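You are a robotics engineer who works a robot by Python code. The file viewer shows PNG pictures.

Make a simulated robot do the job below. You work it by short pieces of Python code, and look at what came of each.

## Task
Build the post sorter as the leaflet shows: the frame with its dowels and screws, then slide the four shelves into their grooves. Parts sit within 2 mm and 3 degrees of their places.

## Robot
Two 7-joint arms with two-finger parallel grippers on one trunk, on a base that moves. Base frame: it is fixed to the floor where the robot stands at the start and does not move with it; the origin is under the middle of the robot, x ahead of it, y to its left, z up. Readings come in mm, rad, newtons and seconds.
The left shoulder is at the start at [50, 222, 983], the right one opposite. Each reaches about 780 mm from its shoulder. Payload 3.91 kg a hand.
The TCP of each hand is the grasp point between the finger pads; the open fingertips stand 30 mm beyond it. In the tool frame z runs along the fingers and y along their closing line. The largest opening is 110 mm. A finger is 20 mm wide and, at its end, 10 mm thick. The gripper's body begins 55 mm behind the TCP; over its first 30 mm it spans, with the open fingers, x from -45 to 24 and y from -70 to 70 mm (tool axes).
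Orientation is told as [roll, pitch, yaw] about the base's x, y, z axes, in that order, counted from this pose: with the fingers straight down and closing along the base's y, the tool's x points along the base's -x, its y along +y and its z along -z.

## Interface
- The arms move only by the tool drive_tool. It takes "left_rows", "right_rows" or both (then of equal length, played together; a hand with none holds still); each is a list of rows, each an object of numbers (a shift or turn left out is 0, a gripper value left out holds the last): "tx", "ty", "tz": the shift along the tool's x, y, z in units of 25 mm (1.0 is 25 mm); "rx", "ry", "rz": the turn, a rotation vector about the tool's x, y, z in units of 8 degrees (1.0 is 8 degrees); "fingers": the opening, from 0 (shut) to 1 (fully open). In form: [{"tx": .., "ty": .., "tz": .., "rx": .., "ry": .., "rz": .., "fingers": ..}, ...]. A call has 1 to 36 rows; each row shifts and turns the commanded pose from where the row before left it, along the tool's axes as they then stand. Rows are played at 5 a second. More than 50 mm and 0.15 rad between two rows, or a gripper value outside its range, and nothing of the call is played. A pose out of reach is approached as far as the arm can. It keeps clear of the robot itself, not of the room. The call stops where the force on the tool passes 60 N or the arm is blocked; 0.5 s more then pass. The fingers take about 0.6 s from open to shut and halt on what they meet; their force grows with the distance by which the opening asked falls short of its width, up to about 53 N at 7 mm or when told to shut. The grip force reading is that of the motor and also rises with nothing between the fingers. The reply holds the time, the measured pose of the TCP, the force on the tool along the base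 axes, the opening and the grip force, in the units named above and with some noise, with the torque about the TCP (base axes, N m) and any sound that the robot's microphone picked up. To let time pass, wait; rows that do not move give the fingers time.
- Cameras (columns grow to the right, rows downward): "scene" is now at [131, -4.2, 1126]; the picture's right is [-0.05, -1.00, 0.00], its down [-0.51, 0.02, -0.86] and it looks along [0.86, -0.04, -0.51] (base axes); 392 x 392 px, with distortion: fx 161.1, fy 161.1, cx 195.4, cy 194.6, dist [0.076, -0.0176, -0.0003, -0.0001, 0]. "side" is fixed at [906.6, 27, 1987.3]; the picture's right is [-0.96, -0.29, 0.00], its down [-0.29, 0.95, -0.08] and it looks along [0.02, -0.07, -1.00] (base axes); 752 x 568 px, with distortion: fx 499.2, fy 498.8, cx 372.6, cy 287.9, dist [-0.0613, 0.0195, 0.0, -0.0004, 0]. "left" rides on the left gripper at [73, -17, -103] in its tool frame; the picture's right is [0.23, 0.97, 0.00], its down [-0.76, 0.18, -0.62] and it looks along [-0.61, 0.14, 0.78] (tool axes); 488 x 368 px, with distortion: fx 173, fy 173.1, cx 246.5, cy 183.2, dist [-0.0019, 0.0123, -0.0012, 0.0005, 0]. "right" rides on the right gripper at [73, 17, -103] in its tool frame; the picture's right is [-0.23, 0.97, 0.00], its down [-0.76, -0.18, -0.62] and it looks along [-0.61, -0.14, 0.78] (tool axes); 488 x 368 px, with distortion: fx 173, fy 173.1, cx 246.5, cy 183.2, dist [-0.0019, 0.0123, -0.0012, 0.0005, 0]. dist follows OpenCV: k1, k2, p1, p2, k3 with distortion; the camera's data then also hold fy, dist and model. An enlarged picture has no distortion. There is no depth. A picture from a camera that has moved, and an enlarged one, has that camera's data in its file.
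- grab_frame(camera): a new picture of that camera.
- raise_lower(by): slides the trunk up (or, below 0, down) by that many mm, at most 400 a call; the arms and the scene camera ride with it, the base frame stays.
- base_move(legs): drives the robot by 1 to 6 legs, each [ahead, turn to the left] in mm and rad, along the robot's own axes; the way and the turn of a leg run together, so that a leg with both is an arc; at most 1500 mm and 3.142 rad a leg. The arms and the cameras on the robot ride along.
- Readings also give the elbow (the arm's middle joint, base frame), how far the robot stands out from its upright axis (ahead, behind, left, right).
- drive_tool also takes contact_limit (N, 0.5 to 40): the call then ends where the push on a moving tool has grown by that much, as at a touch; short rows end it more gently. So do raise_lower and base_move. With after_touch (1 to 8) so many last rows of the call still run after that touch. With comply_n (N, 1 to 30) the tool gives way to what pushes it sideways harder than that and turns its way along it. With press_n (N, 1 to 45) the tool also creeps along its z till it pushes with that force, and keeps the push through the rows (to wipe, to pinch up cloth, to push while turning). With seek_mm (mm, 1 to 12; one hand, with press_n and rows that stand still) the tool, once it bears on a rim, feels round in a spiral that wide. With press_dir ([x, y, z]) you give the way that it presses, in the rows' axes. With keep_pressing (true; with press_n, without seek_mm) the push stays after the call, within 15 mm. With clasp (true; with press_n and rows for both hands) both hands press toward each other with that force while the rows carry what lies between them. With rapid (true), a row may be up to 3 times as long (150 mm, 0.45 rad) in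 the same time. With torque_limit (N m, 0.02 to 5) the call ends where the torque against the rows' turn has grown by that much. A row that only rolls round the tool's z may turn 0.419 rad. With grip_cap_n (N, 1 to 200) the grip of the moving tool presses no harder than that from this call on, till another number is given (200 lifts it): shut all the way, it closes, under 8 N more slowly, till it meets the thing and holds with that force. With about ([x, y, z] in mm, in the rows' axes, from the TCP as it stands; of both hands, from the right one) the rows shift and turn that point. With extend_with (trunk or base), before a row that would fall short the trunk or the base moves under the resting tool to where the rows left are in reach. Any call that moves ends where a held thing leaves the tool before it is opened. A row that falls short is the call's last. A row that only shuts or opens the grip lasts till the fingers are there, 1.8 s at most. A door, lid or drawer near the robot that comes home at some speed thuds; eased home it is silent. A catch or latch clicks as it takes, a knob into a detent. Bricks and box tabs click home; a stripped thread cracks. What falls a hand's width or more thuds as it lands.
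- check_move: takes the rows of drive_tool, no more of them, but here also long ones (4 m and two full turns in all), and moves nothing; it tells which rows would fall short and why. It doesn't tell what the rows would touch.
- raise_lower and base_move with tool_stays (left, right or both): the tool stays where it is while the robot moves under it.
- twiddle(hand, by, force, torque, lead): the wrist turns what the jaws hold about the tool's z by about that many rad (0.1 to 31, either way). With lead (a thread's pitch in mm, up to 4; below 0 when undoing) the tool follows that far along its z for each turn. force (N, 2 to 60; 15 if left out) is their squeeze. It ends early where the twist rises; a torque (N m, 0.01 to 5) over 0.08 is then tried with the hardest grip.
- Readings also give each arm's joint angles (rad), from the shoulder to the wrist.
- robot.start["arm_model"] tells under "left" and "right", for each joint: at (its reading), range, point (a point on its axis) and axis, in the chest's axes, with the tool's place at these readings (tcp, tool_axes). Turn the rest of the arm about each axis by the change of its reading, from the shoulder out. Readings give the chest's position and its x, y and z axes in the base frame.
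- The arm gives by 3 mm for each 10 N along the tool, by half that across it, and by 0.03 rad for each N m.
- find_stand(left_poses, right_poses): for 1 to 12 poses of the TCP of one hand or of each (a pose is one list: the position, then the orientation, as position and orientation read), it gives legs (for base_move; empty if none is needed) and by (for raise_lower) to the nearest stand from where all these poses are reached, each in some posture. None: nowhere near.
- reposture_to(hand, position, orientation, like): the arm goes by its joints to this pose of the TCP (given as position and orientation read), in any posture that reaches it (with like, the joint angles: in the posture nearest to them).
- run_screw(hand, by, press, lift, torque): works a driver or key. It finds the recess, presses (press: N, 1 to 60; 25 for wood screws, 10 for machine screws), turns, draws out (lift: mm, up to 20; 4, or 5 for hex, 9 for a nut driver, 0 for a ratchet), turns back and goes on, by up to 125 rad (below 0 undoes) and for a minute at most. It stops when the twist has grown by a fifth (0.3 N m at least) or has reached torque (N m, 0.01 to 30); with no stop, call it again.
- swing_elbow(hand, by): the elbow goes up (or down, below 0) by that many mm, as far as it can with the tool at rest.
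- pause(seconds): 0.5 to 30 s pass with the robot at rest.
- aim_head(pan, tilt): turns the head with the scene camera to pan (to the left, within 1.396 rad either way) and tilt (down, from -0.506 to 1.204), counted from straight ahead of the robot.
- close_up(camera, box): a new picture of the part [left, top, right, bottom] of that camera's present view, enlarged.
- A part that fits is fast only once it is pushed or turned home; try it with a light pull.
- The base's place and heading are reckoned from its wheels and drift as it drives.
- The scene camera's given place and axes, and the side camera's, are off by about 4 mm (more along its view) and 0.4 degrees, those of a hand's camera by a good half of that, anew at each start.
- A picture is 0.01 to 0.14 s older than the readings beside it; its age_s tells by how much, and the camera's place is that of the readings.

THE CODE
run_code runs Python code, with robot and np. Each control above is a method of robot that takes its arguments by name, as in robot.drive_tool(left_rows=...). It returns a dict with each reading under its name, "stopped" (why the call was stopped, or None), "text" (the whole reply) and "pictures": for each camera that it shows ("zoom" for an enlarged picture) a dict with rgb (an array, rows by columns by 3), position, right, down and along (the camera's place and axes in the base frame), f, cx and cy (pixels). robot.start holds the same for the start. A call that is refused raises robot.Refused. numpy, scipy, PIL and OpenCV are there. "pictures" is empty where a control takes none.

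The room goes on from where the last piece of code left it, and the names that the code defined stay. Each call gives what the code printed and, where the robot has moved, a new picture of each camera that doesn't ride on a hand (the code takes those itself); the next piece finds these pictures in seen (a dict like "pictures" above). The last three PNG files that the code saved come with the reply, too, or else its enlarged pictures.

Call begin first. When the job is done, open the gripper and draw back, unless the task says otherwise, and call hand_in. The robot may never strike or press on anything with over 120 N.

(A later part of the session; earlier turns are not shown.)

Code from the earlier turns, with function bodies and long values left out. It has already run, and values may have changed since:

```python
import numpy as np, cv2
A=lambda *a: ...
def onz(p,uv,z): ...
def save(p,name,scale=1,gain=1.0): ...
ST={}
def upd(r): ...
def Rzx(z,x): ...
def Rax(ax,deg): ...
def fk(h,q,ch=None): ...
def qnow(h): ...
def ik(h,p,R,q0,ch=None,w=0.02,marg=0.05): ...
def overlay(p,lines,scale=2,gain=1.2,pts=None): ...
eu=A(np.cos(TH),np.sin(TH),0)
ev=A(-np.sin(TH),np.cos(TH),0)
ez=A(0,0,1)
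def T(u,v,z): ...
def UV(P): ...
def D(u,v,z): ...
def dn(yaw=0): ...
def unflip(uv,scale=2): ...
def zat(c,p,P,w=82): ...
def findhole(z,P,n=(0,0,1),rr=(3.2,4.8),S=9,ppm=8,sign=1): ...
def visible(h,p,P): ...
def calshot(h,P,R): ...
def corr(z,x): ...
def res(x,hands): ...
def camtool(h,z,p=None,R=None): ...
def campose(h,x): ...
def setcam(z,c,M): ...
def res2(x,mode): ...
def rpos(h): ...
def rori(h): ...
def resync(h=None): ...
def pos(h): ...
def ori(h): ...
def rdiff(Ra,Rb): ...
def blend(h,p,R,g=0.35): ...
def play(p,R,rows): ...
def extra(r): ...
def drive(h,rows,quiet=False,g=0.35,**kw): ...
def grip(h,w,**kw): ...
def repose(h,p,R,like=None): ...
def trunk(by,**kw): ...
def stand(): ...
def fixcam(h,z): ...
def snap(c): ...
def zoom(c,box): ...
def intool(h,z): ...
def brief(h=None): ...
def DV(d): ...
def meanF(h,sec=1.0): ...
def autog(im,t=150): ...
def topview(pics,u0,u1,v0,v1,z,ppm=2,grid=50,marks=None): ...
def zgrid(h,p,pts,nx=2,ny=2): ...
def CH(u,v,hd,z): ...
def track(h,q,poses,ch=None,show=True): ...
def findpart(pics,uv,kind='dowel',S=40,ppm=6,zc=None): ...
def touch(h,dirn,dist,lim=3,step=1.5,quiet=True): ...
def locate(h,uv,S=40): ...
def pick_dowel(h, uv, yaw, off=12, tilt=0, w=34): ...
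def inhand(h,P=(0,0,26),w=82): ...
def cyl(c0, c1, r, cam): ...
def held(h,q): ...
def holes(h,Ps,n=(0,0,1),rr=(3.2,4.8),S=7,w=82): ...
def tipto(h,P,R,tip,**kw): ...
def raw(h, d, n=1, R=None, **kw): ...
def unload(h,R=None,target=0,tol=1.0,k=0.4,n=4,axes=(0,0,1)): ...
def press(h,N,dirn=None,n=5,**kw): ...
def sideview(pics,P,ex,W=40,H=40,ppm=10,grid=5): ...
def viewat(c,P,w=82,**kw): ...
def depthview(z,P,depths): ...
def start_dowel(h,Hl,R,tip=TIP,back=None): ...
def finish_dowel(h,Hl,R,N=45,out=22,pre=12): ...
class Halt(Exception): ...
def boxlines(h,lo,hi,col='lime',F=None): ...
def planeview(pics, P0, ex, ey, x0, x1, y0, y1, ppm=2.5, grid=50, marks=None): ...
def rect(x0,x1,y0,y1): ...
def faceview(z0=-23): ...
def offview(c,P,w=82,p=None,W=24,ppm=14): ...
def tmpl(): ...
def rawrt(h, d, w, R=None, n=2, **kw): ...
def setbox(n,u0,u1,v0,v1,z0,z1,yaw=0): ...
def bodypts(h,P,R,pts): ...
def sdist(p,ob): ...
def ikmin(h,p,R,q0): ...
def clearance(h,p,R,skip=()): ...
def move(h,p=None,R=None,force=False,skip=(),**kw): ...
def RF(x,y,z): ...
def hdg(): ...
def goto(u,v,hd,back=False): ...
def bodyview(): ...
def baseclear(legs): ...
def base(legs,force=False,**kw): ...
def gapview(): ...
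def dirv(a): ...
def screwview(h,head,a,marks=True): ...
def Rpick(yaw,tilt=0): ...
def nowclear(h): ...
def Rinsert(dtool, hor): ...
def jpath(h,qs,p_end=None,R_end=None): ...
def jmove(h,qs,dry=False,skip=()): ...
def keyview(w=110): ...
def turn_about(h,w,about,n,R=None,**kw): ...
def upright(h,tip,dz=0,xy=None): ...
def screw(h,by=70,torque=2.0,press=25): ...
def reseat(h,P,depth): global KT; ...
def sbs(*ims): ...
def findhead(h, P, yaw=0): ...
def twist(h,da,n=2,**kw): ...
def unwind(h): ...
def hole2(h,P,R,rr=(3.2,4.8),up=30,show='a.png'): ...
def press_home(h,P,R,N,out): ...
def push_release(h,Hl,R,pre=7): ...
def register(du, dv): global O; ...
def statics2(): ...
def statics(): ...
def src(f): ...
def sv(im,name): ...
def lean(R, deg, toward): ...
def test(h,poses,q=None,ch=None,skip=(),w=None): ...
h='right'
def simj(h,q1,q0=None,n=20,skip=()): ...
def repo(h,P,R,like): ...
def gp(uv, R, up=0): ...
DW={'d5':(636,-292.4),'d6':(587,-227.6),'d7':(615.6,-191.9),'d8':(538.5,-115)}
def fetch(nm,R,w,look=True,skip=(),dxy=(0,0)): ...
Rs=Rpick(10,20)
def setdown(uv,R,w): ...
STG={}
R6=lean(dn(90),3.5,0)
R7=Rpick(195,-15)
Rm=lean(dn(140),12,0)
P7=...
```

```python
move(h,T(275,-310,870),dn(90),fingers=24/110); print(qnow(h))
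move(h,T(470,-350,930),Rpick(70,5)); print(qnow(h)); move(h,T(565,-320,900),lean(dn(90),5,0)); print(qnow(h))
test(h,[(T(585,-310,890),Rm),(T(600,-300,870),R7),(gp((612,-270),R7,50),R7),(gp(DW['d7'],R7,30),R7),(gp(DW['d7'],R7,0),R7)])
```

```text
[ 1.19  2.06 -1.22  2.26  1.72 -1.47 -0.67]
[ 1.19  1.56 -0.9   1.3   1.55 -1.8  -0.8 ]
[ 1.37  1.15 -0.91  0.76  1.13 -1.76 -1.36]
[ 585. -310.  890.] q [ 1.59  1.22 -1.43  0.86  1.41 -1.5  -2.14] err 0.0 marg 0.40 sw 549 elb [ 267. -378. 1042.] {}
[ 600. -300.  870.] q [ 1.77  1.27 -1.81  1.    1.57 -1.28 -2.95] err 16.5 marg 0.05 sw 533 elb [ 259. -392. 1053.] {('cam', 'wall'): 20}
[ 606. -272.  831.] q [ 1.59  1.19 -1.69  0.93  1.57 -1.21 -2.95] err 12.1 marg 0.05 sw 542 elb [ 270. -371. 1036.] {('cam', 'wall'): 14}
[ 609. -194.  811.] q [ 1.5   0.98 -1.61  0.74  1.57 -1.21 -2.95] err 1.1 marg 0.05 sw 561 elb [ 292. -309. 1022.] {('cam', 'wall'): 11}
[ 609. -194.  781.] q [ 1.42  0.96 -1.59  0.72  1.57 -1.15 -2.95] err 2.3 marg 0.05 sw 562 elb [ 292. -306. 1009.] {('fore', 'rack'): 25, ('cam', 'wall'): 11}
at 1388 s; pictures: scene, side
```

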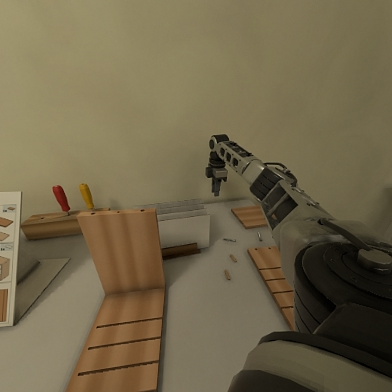

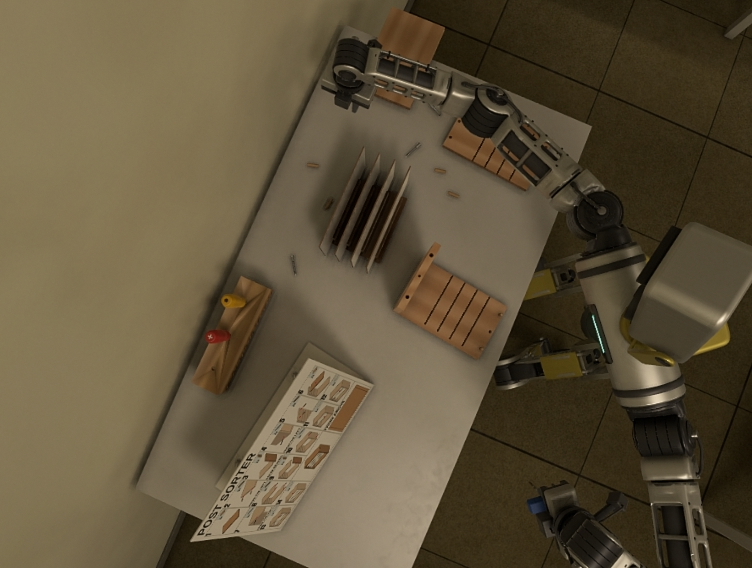

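```python
R7=Rpick(182,-17)
test(h,[(T(585,-310,890),Rm),(T(600,-280,870),R7),(gp((612,-260),R7,50),R7),(gp(DW['d7'],R7,30),R7),(gp(DW['d7'],R7,0),R7)])
move(h,T(585,-310,890),Rm,fingers=28/110); move(h,T(600,-280,870),R7,contact_limit=4,step=20)
move(h,gp(DW['d7'],R7,35),R7,contact_limit=3,step=10)
fetch('d7',R7,28); brief(h); save(snap(h),'c.png',2)
```

```text
[ 585. -310.  890.] q [ 1.59  1.22 -1.43  0.86  1.41 -1.5  -2.14] err 0.0 marg 0.40 sw 549 elb [ 267. -378. 1042.] {}
[ 600. -280.  870.] q [ 1.52  1.2  -1.43  0.9   1.39 -1.36 -2.79] err 0.0 marg 0.22 sw 544 elb [ 270. -371. 1033.] {('cam', 'wall'): 27}
[ 604. -260.  831.] q [ 1.42  1.14 -1.39  0.87  1.39 -1.28 -2.76] err 0.0 marg 0.25 sw 548 elb [ 276. -357. 1018.] {('cam', 'wall'): 23}
[ 608. -192.  811.] q [ 1.4   0.98 -1.4   0.81  1.35 -1.26 -2.66] err 0.0 marg 0.35 sw 554 elb [ 290. -313. 1009.] {('cam', 'wall'): 19}
[ 608. -192.  781.] q [ 1.32  0.96 -1.38  0.78  1.34 -1.2  -2.66] err 0.0 marg 0.34 sw 557 elb [ 289. -309.  995.] {('fore', 'rack'): 20, ('wrist', 'rack'): 27, ('cam', 'wall'): 19}
d7 [ 614.62 -189.81] 14.700614689686574 (np.float64(30.9), np.float64(8.5))
touch True [ 606.78 -190.11  780.8 ] 781.1128597261185
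w 6.1 F [ 0.1  0.3 -0.1]
w 6.1
right uvz [ 606.4 -190.   802.6] z-> [0.294, 0.009, -0.956] F [-0.  -0.5  0.2] T [-0.01 -0.   -0.02] w 6.1 g 45.2 q [ 1.21  0.95 -1.02  0.81  1.11 -1.34 -2.69]
at 1404 s; pictures: scene, side, a.png, b.png, c.png
```

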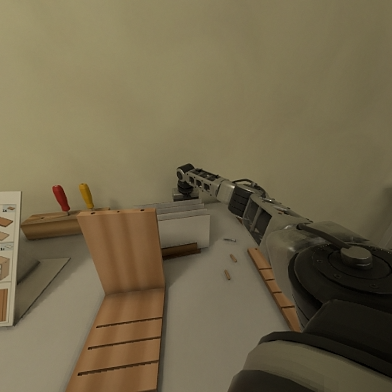

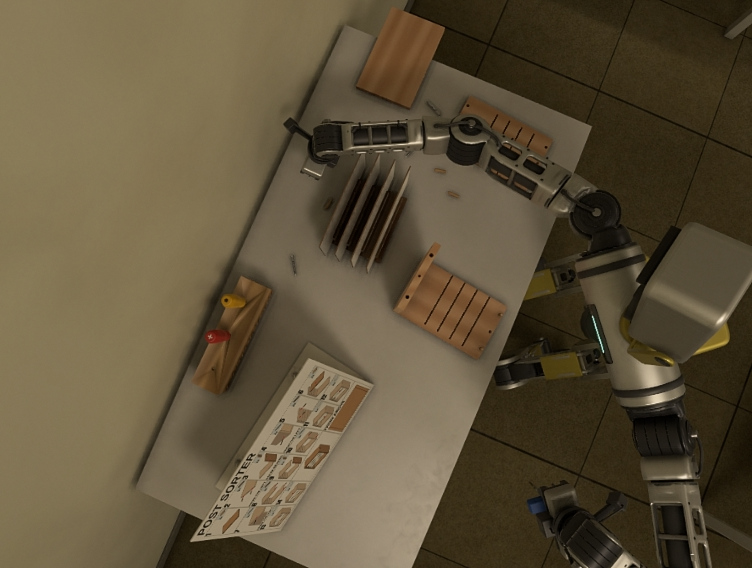

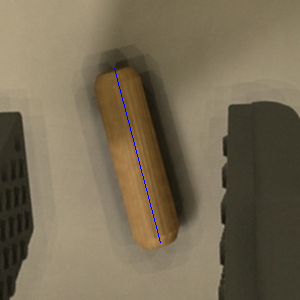

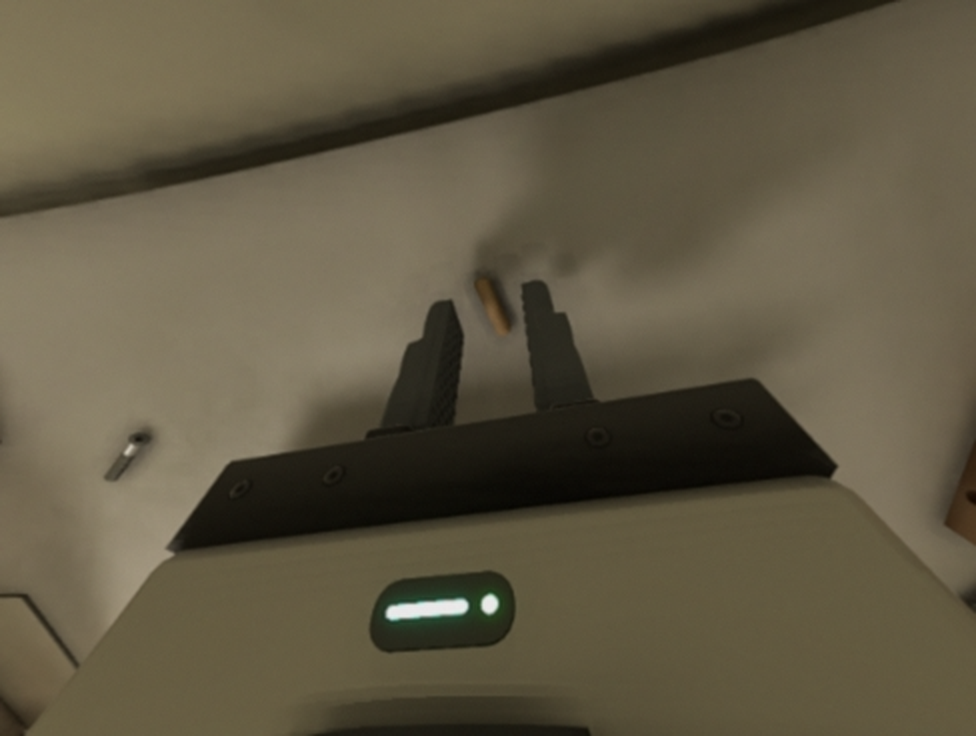

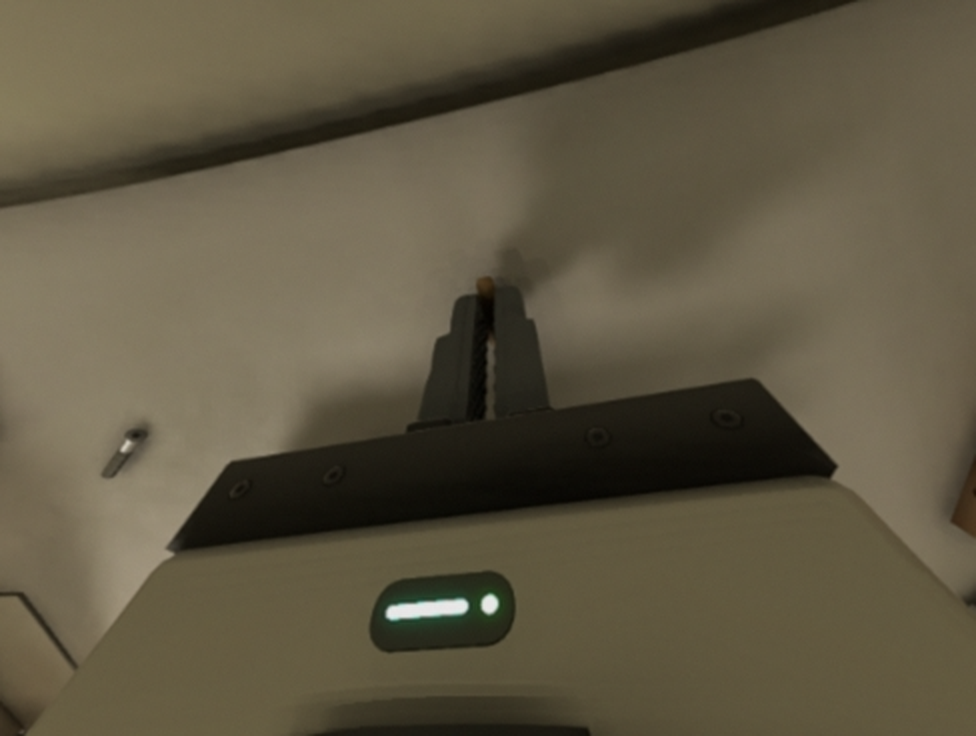

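```python
move(h,T(600,-280,870),R7,contact_limit=4,step=15); move(h,T(570,-320,890),Rm); move(h,T(470,-350,900),Rpick(80,0)); print(qnow(h))
Rs=Rpick(10,-17)
move(h,T(340,-330,880),Rpick(40,-10)); move(h,T(250,-260,850),Rs); move(h,T(255,-210,840),Rs); print(qnow(h),ST['right_grip_width'])
STG['d7']=setdown((250,-212),Rs,20); brief(h)
```

```text
[ 1.02  1.55 -0.83  1.33  1.51 -1.76 -0.94]
[ 0.98  1.6  -1.04  2.15  1.81 -1.65  1.06] 6.1
touch True [ 257.94 -210.12  783.5 ]
lies at [ 249.88 -211.96] 9.95257614870677 (np.float64(30.8), np.float64(8.3))
right uvz [ 258.2 -211.2  821.9] z-> [-0.286, -0.049, -0.957] F [ 0.5  0.8 -0.4] T [-0.    0.02  0.01] w 20.0 g 0.1 q [ 0.92  1.6  -1.06  2.14  1.77 -1.59  1.04]
at 1422 s; pictures: scene, side, a.png
```

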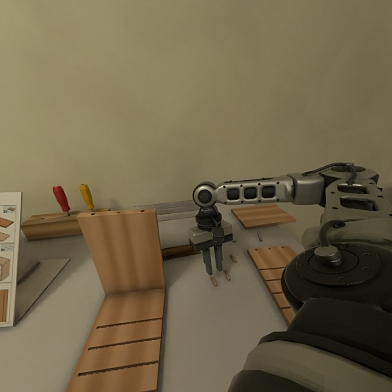

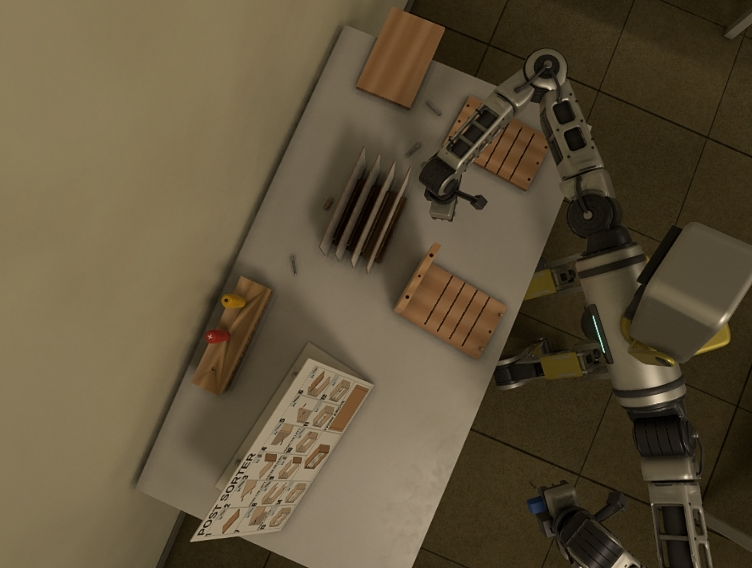

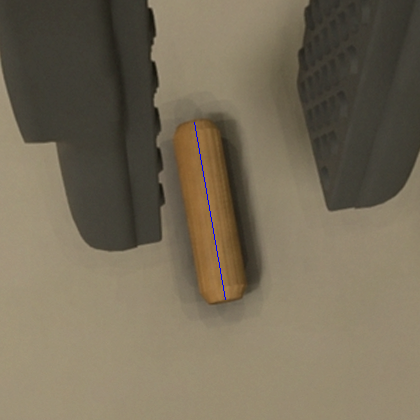

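```python
R8=Rpick(179,5); print(DV(R8[:,2]))
move(h,T(265,-260,860),Rs,fingers=44/110); move(h,T(330,-320,890),Rpick(40,0)); print(qnow(h))
move(h,T(470,-350,930),Rpick(70,5)); print(qnow(h)); move(h,T(565,-320,900),lean(dn(90),5,0)); print(qnow(h))
move(h,T(570,-290,890),lean(dn(140),4,0))
test(h,[(T(565,-250,870),dn(179)),(T(560,-130,850),dn(179)),(gp((546,-115),R8,30),R8),(gp((542.5,-115),R8,0),R8)])
```

```text
[-0.09  0.   -1.  ]
[ 1.07  1.97 -1.08  2.04  1.75 -1.51  0.09]
[ 1.09  1.55 -0.77  1.29  1.54 -1.83 -0.8 ]
[ 1.32  1.15 -0.8   0.8   1.08 -1.78 -1.36]
[ 565. -250.  870.] q [ 1.61  1.03 -1.54  0.69  1.54 -1.62 -2.8 ] err 0.0 marg 0.21 sw 565 elb [ 286. -324. 1045.] {('cam', 'wall'): 26}
[ 560. -130.  850.] q [ 1.56  0.79 -1.52  0.62  1.54 -1.59 -2.62] err 0.0 marg 0.32 sw 570 elb [ 298. -252. 1036.] {('body', 'rack'): 24, ('cam', 'wall'): 28}
[ 548. -115.  810.] q [ 1.47  0.69 -1.46  0.47  1.53 -1.6  -2.67] err 0.0 marg 0.33 sw 579 elb [ 297. -223. 1015.] {('body', 'rack'): 10}
[ 545. -115.  780.] q [ 1.4   0.69 -1.42  0.48  1.51 -1.55 -2.66] err 0.0 marg 0.34 sw 578 elb [ 296. -225. 1000.] {('fore', 'rack'): 28, ('wrist', 'rack'): 18, ('body', 'rack'): 6}
at 1429 s; pictures: scene, side
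```

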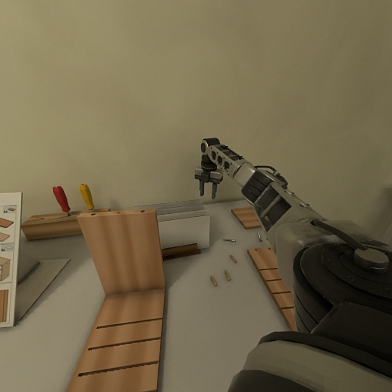

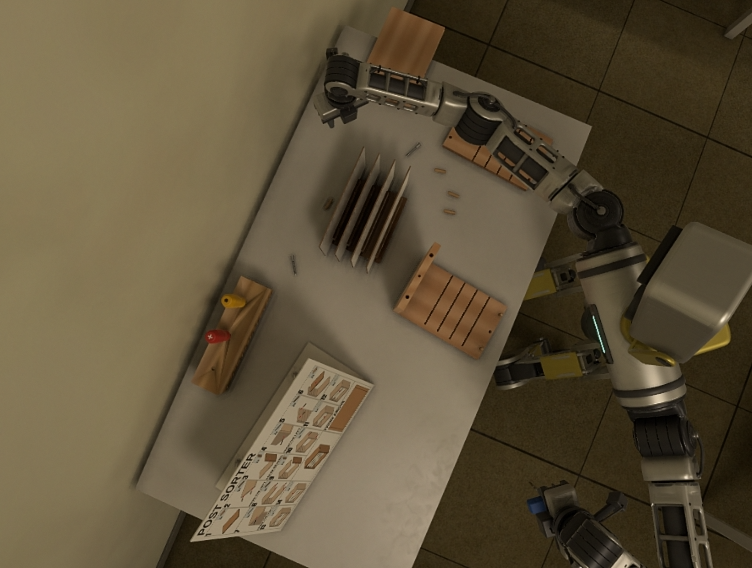

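```python
move(h,T(563,-250,870),dn(179),step=20); move(h,T(560,-125,850),dn(179),contact_limit=3,step=10); print(qnow(h),UV(fk(h,qnow(h))[2][3]))
fetch('d8',R8,44,dxy=A(4.5,0)); brief(h); save(snap(h),'c.png',2)
```

```text
[ 1.39  0.71 -0.93  0.58  1.05 -1.73 -2.67] [ 296.99 -233.48 1006.5 ]
  near: right [ 545. -115.  802.] {('body', 'rack'): 7}
d8 [ 538.72 -112.62] 82.79258478249133 (np.float64(30.9), np.float64(10.4))
touch True [ 546.86 -113.41  781.7 ] 780.257398370229
w 29.2 F [-0.7  0.2 -0.2]
w 29.2
right uvz [ 547.3 -111.6  801.5] z-> [-0.084, -0.0, -0.996] F [-0.2 -0.  -0.1] T [ 0.01  0.02 -0.01] w 29.2 g 15.4 q [ 1.33  0.65 -0.91  0.49  1.06 -1.71 -2.68]
at 1444 s; pictures: scene, side, a.png, b.png, c.png
```

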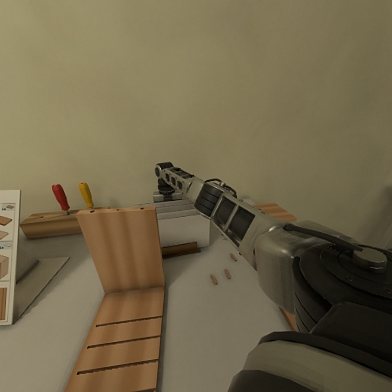

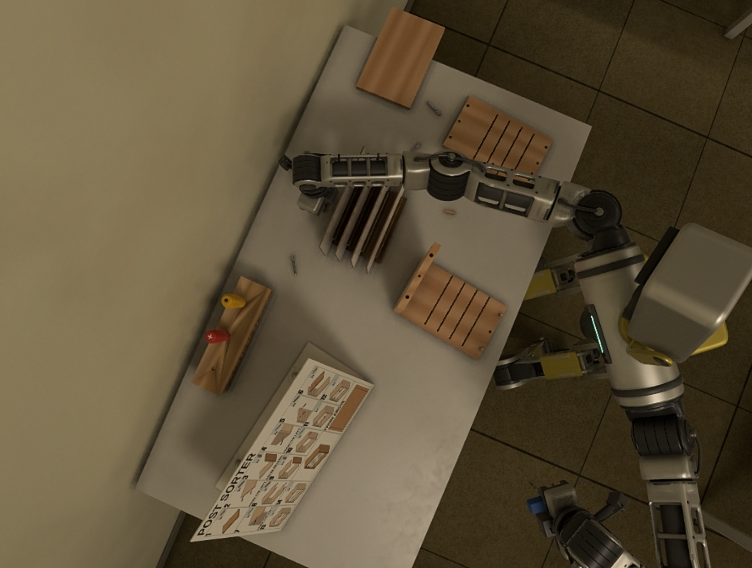

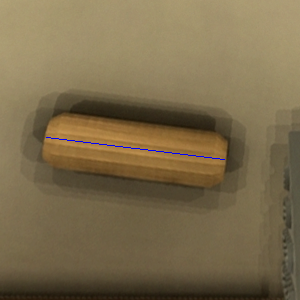

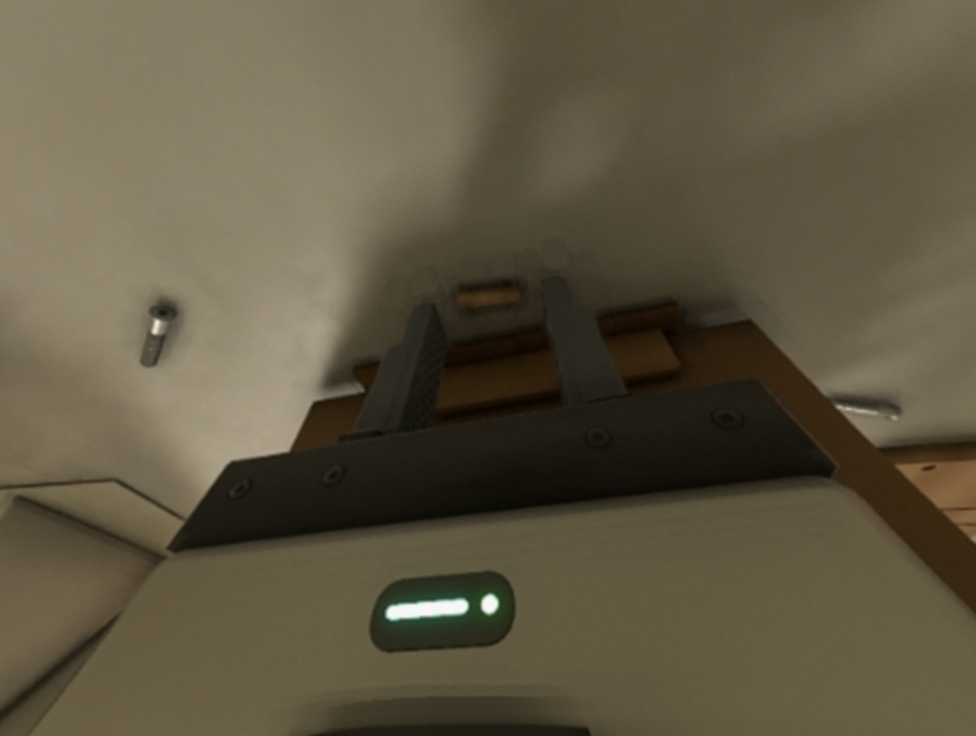

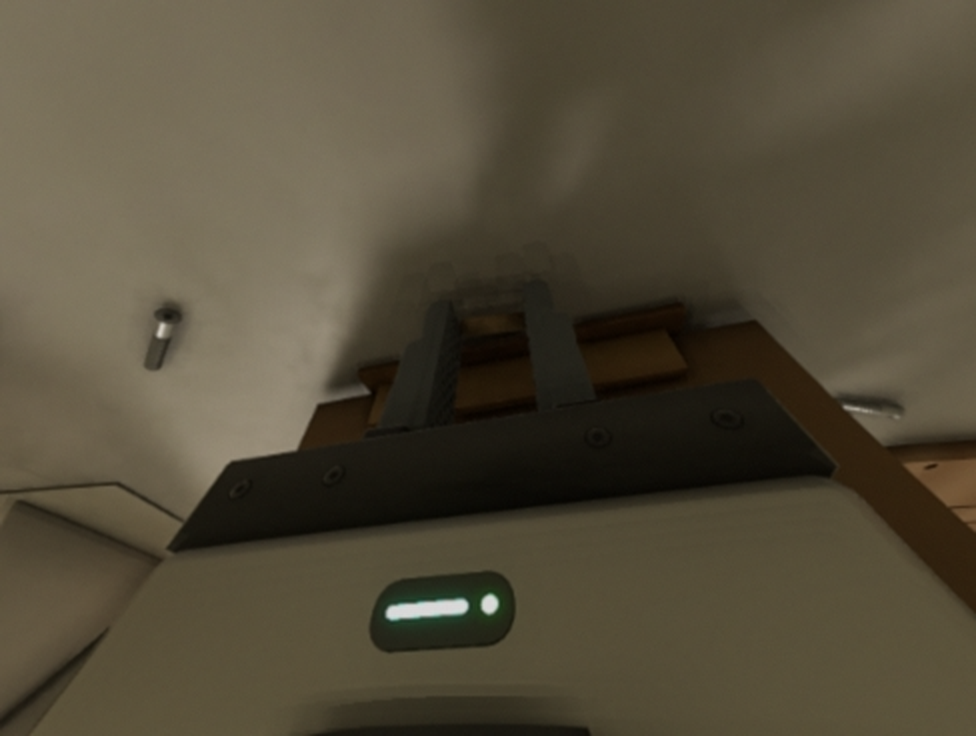

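```python
move(h,T(560,-125,850),dn(179),contact_limit=3,step=10); move(h,T(560,-250,875),dn(179),step=20); move(h,T(565,-300,890),lean(dn(135),4,0)); move(h,T(480,-345,900),dn(95)); print(qnow(h))
move(h,T(350,-335,870),dn(90)); move(h,T(250,-304,850),dn(90)); print(qnow(h),ST['right_grip_width'])
STG['d8']=setdown((250,-304),dn(90),40); brief(h); print(STG)
```

```text
[ 0.86  1.48 -0.59  1.28  1.44 -1.81 -1.22]
[ 0.79  2.2  -1.07  2.36  1.76 -1.15 -0.65] 29.2
touch True [ 251.49 -304.22  782.1 ]
lies at [ 250.95 -299.57] -5.821907833318521 (np.float64(30.2), np.float64(8.9))
right uvz [ 249.3 -300.9  822.9] z-> [-0.002, -0.001, -1.0] F [-0.3 -0.4  0.4] T [ 0.03 -0.01  0.02] w 40.3 g 0.0 q [ 0.76  2.14 -1.15  2.37  1.66 -1.08 -0.59]
{'d5': (array([ 311.42, -301.35]), np.float64(10.022486285898406)), 'd6': (array([ 258.16, -257.7 ]), np.float64(-0.7941266871876115)), 'd7': (array([ 249.88, -211.96]), np.float64(9.95257614870677)), 'd8': (array([ 250.95, -299.57]), np.float64(-5.821907833318521))}
at 1460 s; pictures: scene, side, a.png
```

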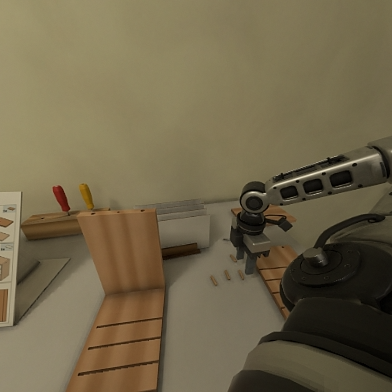

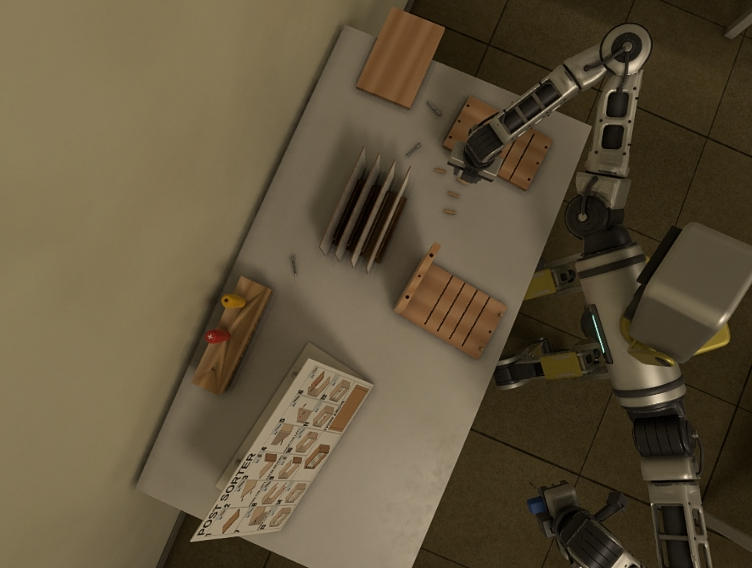

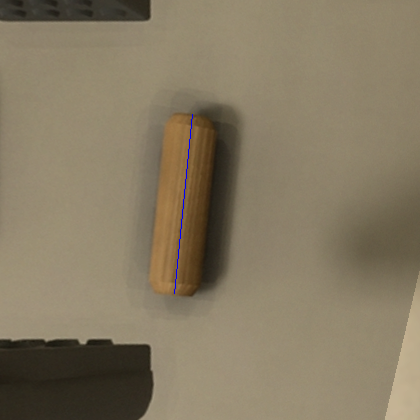

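```python
print({k:v for k,v in ST.items() if 'out' in k or 'extent' in k or 'stand' in k})
setbox('top',444,594,-661,-423,749.5,766)
Rg=Rzx(ev,-eu); Pg=T(519,-636,757.5)
for u,v,hd,z in [(130,-900,20,1030),(150,-920,30,1030),(100,-930,10,1000),(200,-950,45,1030),(150,-1000,45,1000)]:
    ch=CH(u,v,hd,z); print(u,v,hd,z)
    q,e,ea,pts=ik(h,T(430,-800,900),Rpick(50,40),A(0.8,0.6,-0.5,1.6,0.5,-1,0),ch)
    test(h,[(T(500,-740,790),Rg),(Pg-ev*70,Rg),(Pg,Rg),(Pg+ez*150,Rg),(T(480,-760,1050),Rax(eu,-45)@Rg),(T(480,-850,1050),dn(0))],q=q,ch=ch,skip=('top',))
```

```text
{'stands out': [348.0, 293.0, 553.0, 545.0], 'left hand out of reach, approached as far as the arm can': 'row 3 (row 3: the arm is stretched; short by 7.0 mm and 0.0 rad)', "left joints allow a turn about the tool's z of": [4.014, -2.094], "right joints allow a turn about the tool's z of": [4.014, -2.269], 'right hand out of reach, approached as far as the arm can': 'row 1'}
130 -900 20 1030
[ 500. -740.  790.] q [ 0.21  0.47 -0.7   1.87  1.81 -0.48  0.3 ] err 0.0 marg 0.06 sw 380 elb [  363. -1183.   768.] {}
[ 519. -706.  758.] q [ 0.21  0.26 -0.61  1.64  1.77 -0.62  0.16] err 0.0 marg 0.66 sw 428 elb [  347. -1128.   749.] {}
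[ 519. -636.  758.] q [ 0.36  0.14 -0.75  1.45  1.8  -0.51  0.13] err 0.0 marg 0.54 sw 464 elb [  374. -1076.   758.] {}
[ 519. -636.  908.] q [ 0.72  0.32 -0.96  1.8   1.19 -0.38  1.2 ] err 0.0 marg 0.67 sw 395 elb [  466. -1096.   821.] {}
[ 480. -760. 1050.] q [ 1.72  0.62 -1.17  2.05  1.7  -1.18  1.87] err 0.0 marg 0.41 sw 338 elb [  541. -1155.  1076.] {}
[ 480. -850. 1050.] q [ 2.24  0.5  -1.63  1.81  2.2  -1.68  1.69] err 0.0 marg 0.33 sw 393 elb [  497. -1135.  1196.] {}
150 -920 30 1030
[ 500. -740.  790.] q [ 0.44  0.82 -1.14  2.01  0.96  0.12  1.35] err 8.0 marg 0.05 sw 347 elb [  494. -1215.   838.] {}
[ 519. -706.  758.] q [ 0.59  0.71 -1.3   1.8   0.9   0.22  1.45] err 0.0 marg 0.72 sw 396 elb [  513. -1174.   835.] {}
[ 519. -636.  758.] q [ 0.68  0.49 -1.32  1.61  1.03  0.18  1.33] err 0.0 marg 0.89 sw 434 elb [  517. -1108.   822.] {}
[ 519. -636.  908.] q [ 0.55  0.38 -0.8   1.96  0.85 -0.45  1.45] err 0.0 marg 0.55 sw 360 elb [  490. -1091.   797.] {}
[ 480. -760. 1050.] q [ 1.77  0.75 -1.17  2.19  1.65 -1.21  2.08] err 0.0 marg 0.25 sw 303 elb [  593. -1139.  1082.] {}
[ 480. -850. 1050.] q [ 2.27  0.62 -1.62  1.95  2.24 -1.69  1.88] err 0.0 marg 0.32 sw 362 elb [  551. -1126.  1193.] {}
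100 -930 10 1000
[ 500. -740.  790.] q [ 0.47  0.22 -0.82  1.63  1.74 -0.6   0.4 ] err 0.0 marg 0.33 sw 431 elb [  340. -1166.   745.] {}
[ 519. -706.  758.] q [ 0.51  0.09 -0.82  1.38  1.86 -0.63  0.17] err 0.0 marg 0.49 sw 478 elb [  344. -1126.   746.] {}
[ 519. -636.  758.] q [ 0.63 -0.08 -0.92  1.12  1.98 -0.55  0.05] err 0.0 marg 0.32 sw 517 elb [  362. -1068.   769.] {}
[ 519. -636.  908.] q [ 1.01  0.07 -1.15  1.45  1.69 -0.33  0.86] err 0.0 marg 0.41 sw 466 elb [  441. -1097.   848.] {}
[ 480. -760. 1050.] q [ 1.78  0.29 -1.2   1.66  1.78 -1.19  1.64] err 0.0 marg 0.61 sw 424 elb [  478. -1158.  1067.] {}
[ 480. -850. 1050.] q [ 2.22  0.16 -1.62  1.38  2.2  -1.74  1.44] err 0.0 marg 0.26 sw 477 elb [  426. -1127.  1179.] {}
200 -950 45 1030
[ 500. -740.  790.] q [-0.22  0.65 -0.55  2.21  0.6  -0.07  1.37] err 45.1 marg 0.05 sw 299 elb [  488. -1219.   789.] {('upper', 'wall'): -3}
[ 519. -706.  758.] q [-0.04  0.62 -0.68  2.01  0.77  0.02  1.24] err 0.0 marg 0.50 sw 348 elb [  512. -1184.   781.] {}
[ 519. -636.  758.] q [ 0.42  0.62 -1.13  1.83  1.86  0.28  0.36] err 0.0 marg 0.68 sw 388 elb [  582. -1104.   802.] {}
[ 519. -636.  908.] q [ 1.3   0.78 -1.75  2.2   2.55  0.7   0.28] err 0.0 marg 0.31 sw 302 elb [  683. -1056.   966.] {('upper', 'wall'): -38, ('fore', 'wall'): 1}
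[ 480. -760. 1050.] q [ 2.21  0.91 -1.51  2.39  1.68 -1.09  2.44] err 46.8 marg 0.05 sw 251 elb [  662. -1116.  1149.] {('upper', 'wall'): -17, ('fore', 'wall'): 26}
[ 480. -850. 1050.] q [ 2.34  0.74 -1.57  2.13  2.33 -1.69  2.23] err 0.0 marg 0.22 sw 318 elb [  643. -1084.  1192.] {('upper', 'wall'): -19, ('fore', 'wall'): 24}
150 -1000 45 1000
[ 500. -740.  790.] q [ 0.04  0.59 -0.53  2.1   0.83 -0.22  1.28] err 15.3 marg 0.05 sw 325 elb [  472. -1214.   748.] {('upper', 'wall'): 12}
[ 519. -706.  758.] q [ 0.21  0.59 -0.71  1.89  0.96 -0.07  1.2 ] err 0.0 marg 0.62 sw 375 elb [  500. -1184.   755.] {}
[ 519. -636.  758.] q [ 0.37  0.4  -0.76  1.68  0.94 -0.11  1.18] err 0.0 marg 0.80 sw 421 elb [  496. -1114.   744.] {}
[ 519. -636.  908.] q [ 0.51  0.32 -0.56  1.97  0.62 -0.6   1.59] err 0.0 marg 0.54 sw 357 elb [  510. -1073.   758.] {}
[ 480. -760. 1050.] q [ 1.88  0.79 -1.22  2.11  1.61 -1.29  2.22] err 0.0 marg 0.30 sw 323 elb [  631. -1115.  1075.] {('upper', 'wall'): 12}
[ 480. -850. 1050.] q [ 2.34  0.65 -1.67  1.83  2.26 -1.76  2.01] err 0.0 marg 0.24 sw 388 elb [  586. -1110.  1172.] {('upper', 'wall'): 28}
at 1460 s; pictures: none, as the robot has not moved
```

```python
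move(h,T(260,-310,940),dn(60),fingers=50/110)
base([[-300,0]]); stand()
move(h,RF(400,-230,1000),dn(hdg())); brief(h)
base([[0,np.radians(-90-hdg())]]); stand()
r=upd(robot.aim_head(pan=0.0,tilt=0.7)); sc=snap('scene'); save(sc,'a.png',2)
print(ST['stands out'])
```

```text
stand uv [-414. -288. 1036.] heading 38.8
  !err right [-2.37  3.08  0.3 ] 0.006
right uvz [  39.5 -213.6 1000.3] z-> [-0.005, -0.003, -1.0] F [-0.2 -0.8 -0.2] T [-0.05 -0.04  0.01] w 50.3 g 0.0 q [-0.5   2.45  0.67  1.85  2.3  -1.36  0.71]
stand uv [-414. -287. 1037.] heading -89.9
[450.0, 293.0, 553.0, 476.0]
at 1474 s; pictures: scene, side, a.png
```

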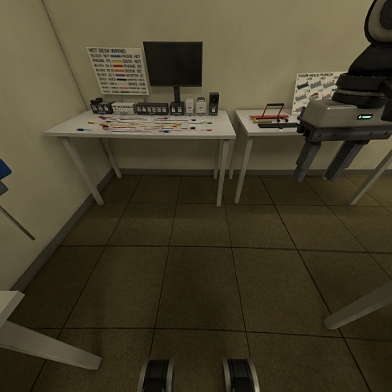

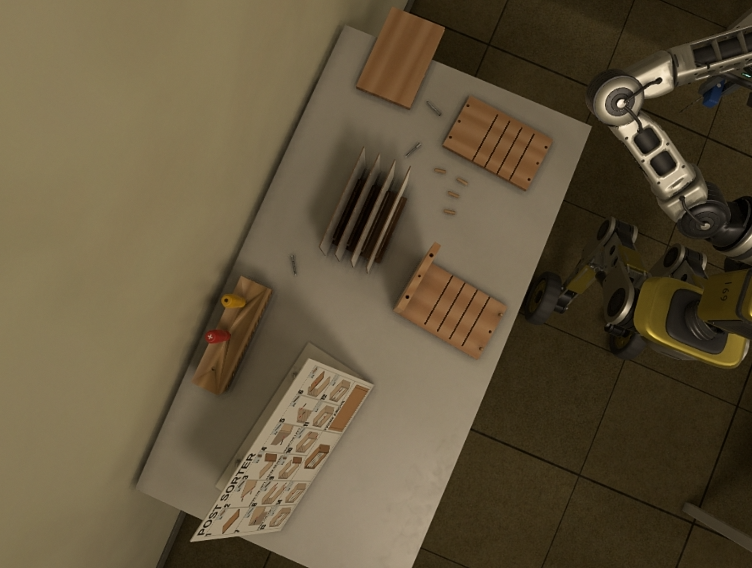

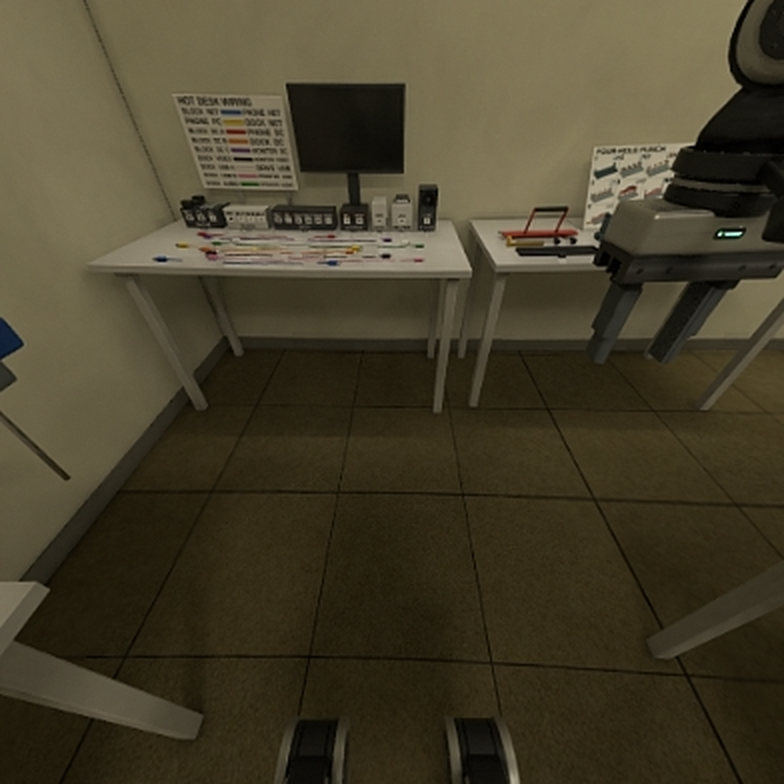

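```python
print(UV(onz(sc,(330,328),0)),UV(onz(sc,(98,365),0)),UV(onz(sc,(220,205),0)),UV(onz(sc,(235,135),750)))
r=upd(robot.aim_head(pan=-1.2,tilt=0.6)); sc2=snap('scene'); save(sc2,'a.png',2)
sv(topview([sc,sc2],-1800,700,-1900,600,750,0.35,250),'b.png')
```

```text
[-1150.96  -661.38     0.  ] [  56.4  -516.54    0.  ] [ -667.88 -1626.42     0.  ] [ -687.09 -1546.8    750.  ]
at 1476 s; pictures: scene, side, a.png, b.png
```

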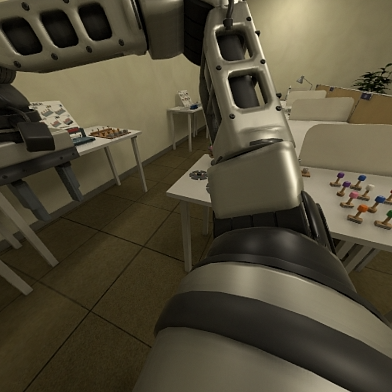

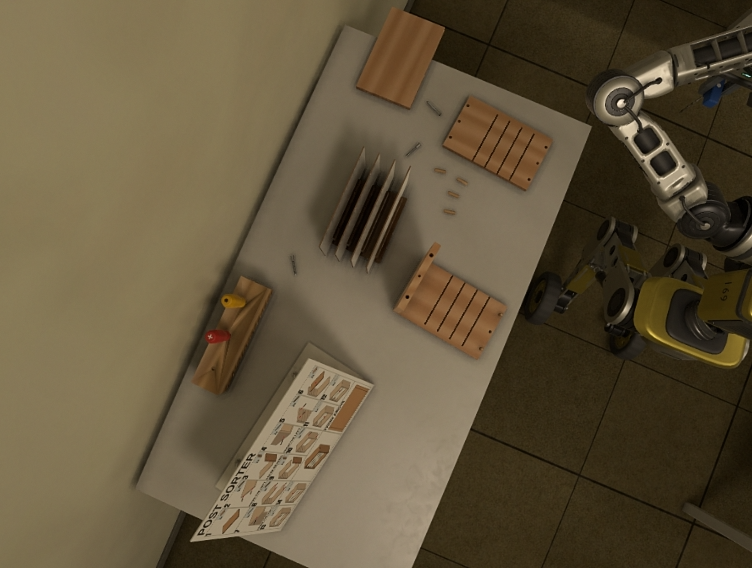

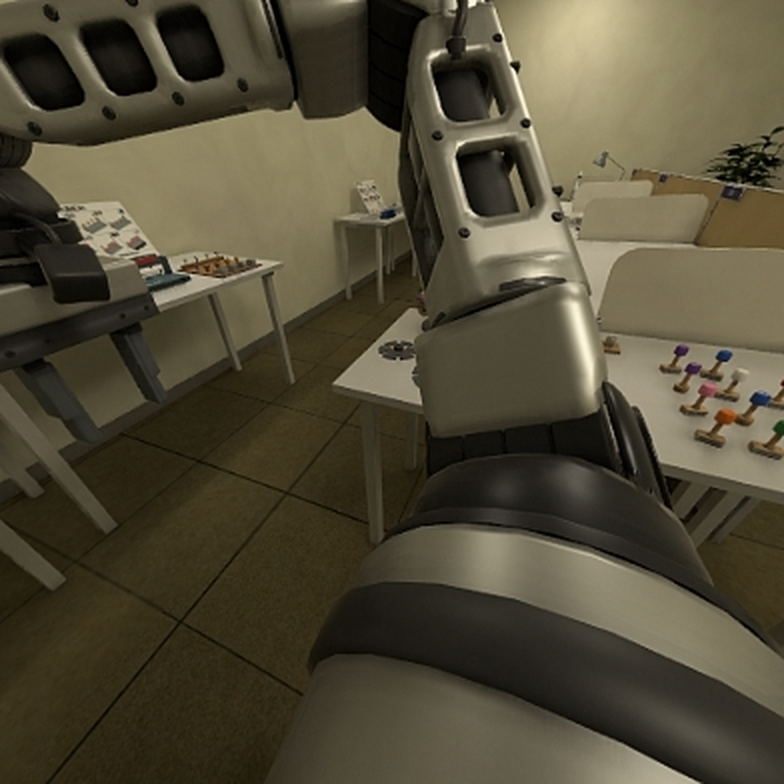

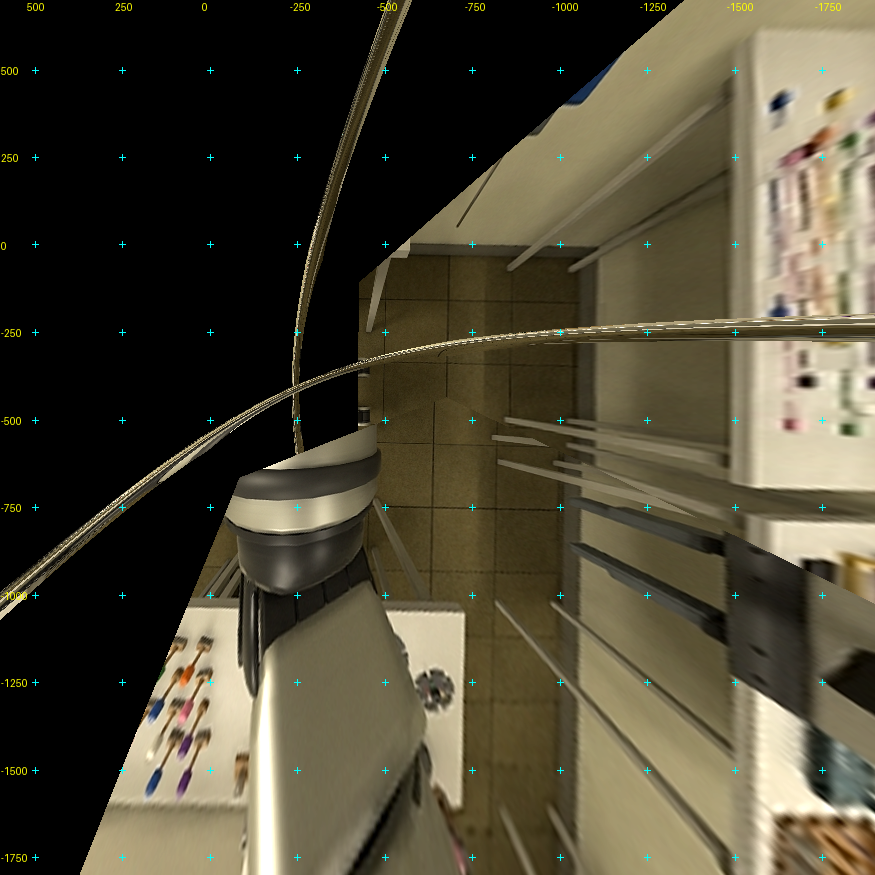

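```python
_statics=statics
def statics():
    _statics(); setbox('tableB',-1700,-1035,-730,1500,0,850); setbox('tableR',-1500,700,-2300,-1540,0,900)
statics()
upd(robot.aim_head(pan=0.5,tilt=0.7))
base([[650,0],[0,np.radians(90)],[400,0]]); stand()
sc=snap('scene'); save(sc,'a.png',2)
```

```text
stand uv [  -8. -927. 1037.] heading 2.6
at 1488 s; pictures: scene, side, a.png
```

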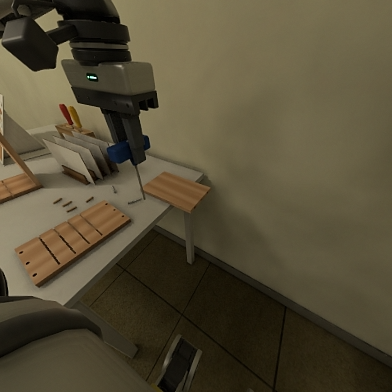

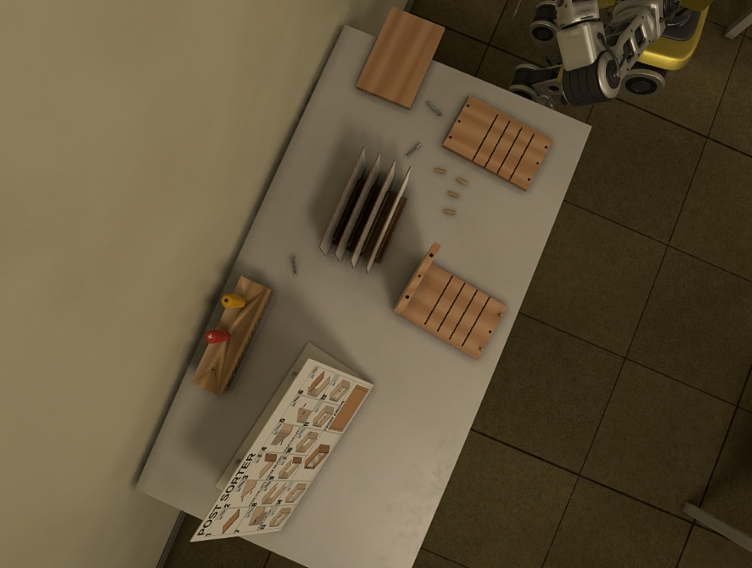

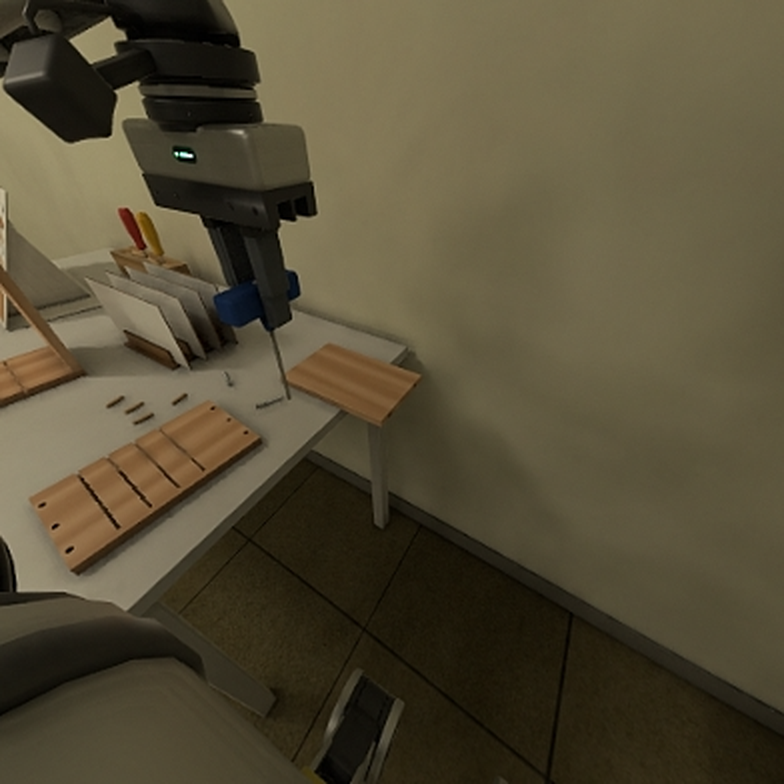

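```python
base([[100,0],[0,np.radians(12)]]); stand(); brief()
q1,e,ea,pts=ik(h,T(490,-790,850),Rax(eu,-20)@Rg,A(0.5,0.4,-0.7,1.8,1.5,-0.7,0.6)); print(q1,e,ea,UV(pts[3]))
simj(h,q1)
test(h,[(Pg-ev*70,Rg),(Pg,Rg),(Pg+ez*150,Rg)],q=q1,skip=('top',))
sc=snap('scene'); z=zat('scene',sc,T(519,-600,757),130)
sv(topview([sc,z],380,720,-720,-380,765.5,2.5,50,marks=[rect(444,594,-661,-423)]),'a.png')
```

```text
stand uv [  91. -922. 1037.] heading 14.8
left uvz [ 311.3 -582.9 1048.2] z-> [-0.003, 0.004, -1.0] F [ 0.2  0.6 -0.5] T [-0.01 -0.02  0.03] w 21.5 g 49.0 q [ 2.43  1.17 -1.77  2.1   2.17 -1.9   0.99]
right uvz [  535.5 -1040.6   999.9] z-> [-0.005, -0.0, -1.0] F [-0.2  0.9 -0.1] T [ 0.03  0.02 -0.01] w 50.3 g 0.0 q [-0.49  2.45  0.67  1.85  2.3  -1.36  0.7 ]
[ 0.58  0.54 -0.8   1.98  1.31 -0.79  1.1 ] 0.0008750014053782193 1.6874032870436625e-06 [  381.68 -1220.75   825.46]
box [  490. -1185.   797.] [ 585. -790. 1001.] {}
[ 519. -706.  758.] q [ 0.4   0.11 -0.66  1.34  1.87 -0.71  0.04] err 0.0 marg 0.51 sw 485 elb [  327. -1111.   770.] {}
[ 519. -636.  758.] q [ 0.54 -0.04 -0.78  1.09  1.98 -0.62 -0.08] err 0.0 marg 0.36 sw 521 elb [  348. -1056.   790.] {}
[ 519. -636.  908.] q [ 0.85  0.15 -1.02  1.49  1.67 -0.38  0.74] err 0.0 marg 0.47 sw 458 elb [  425. -1093.   849.] {}
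at 1491 s; pictures: scene, side, a.png
```

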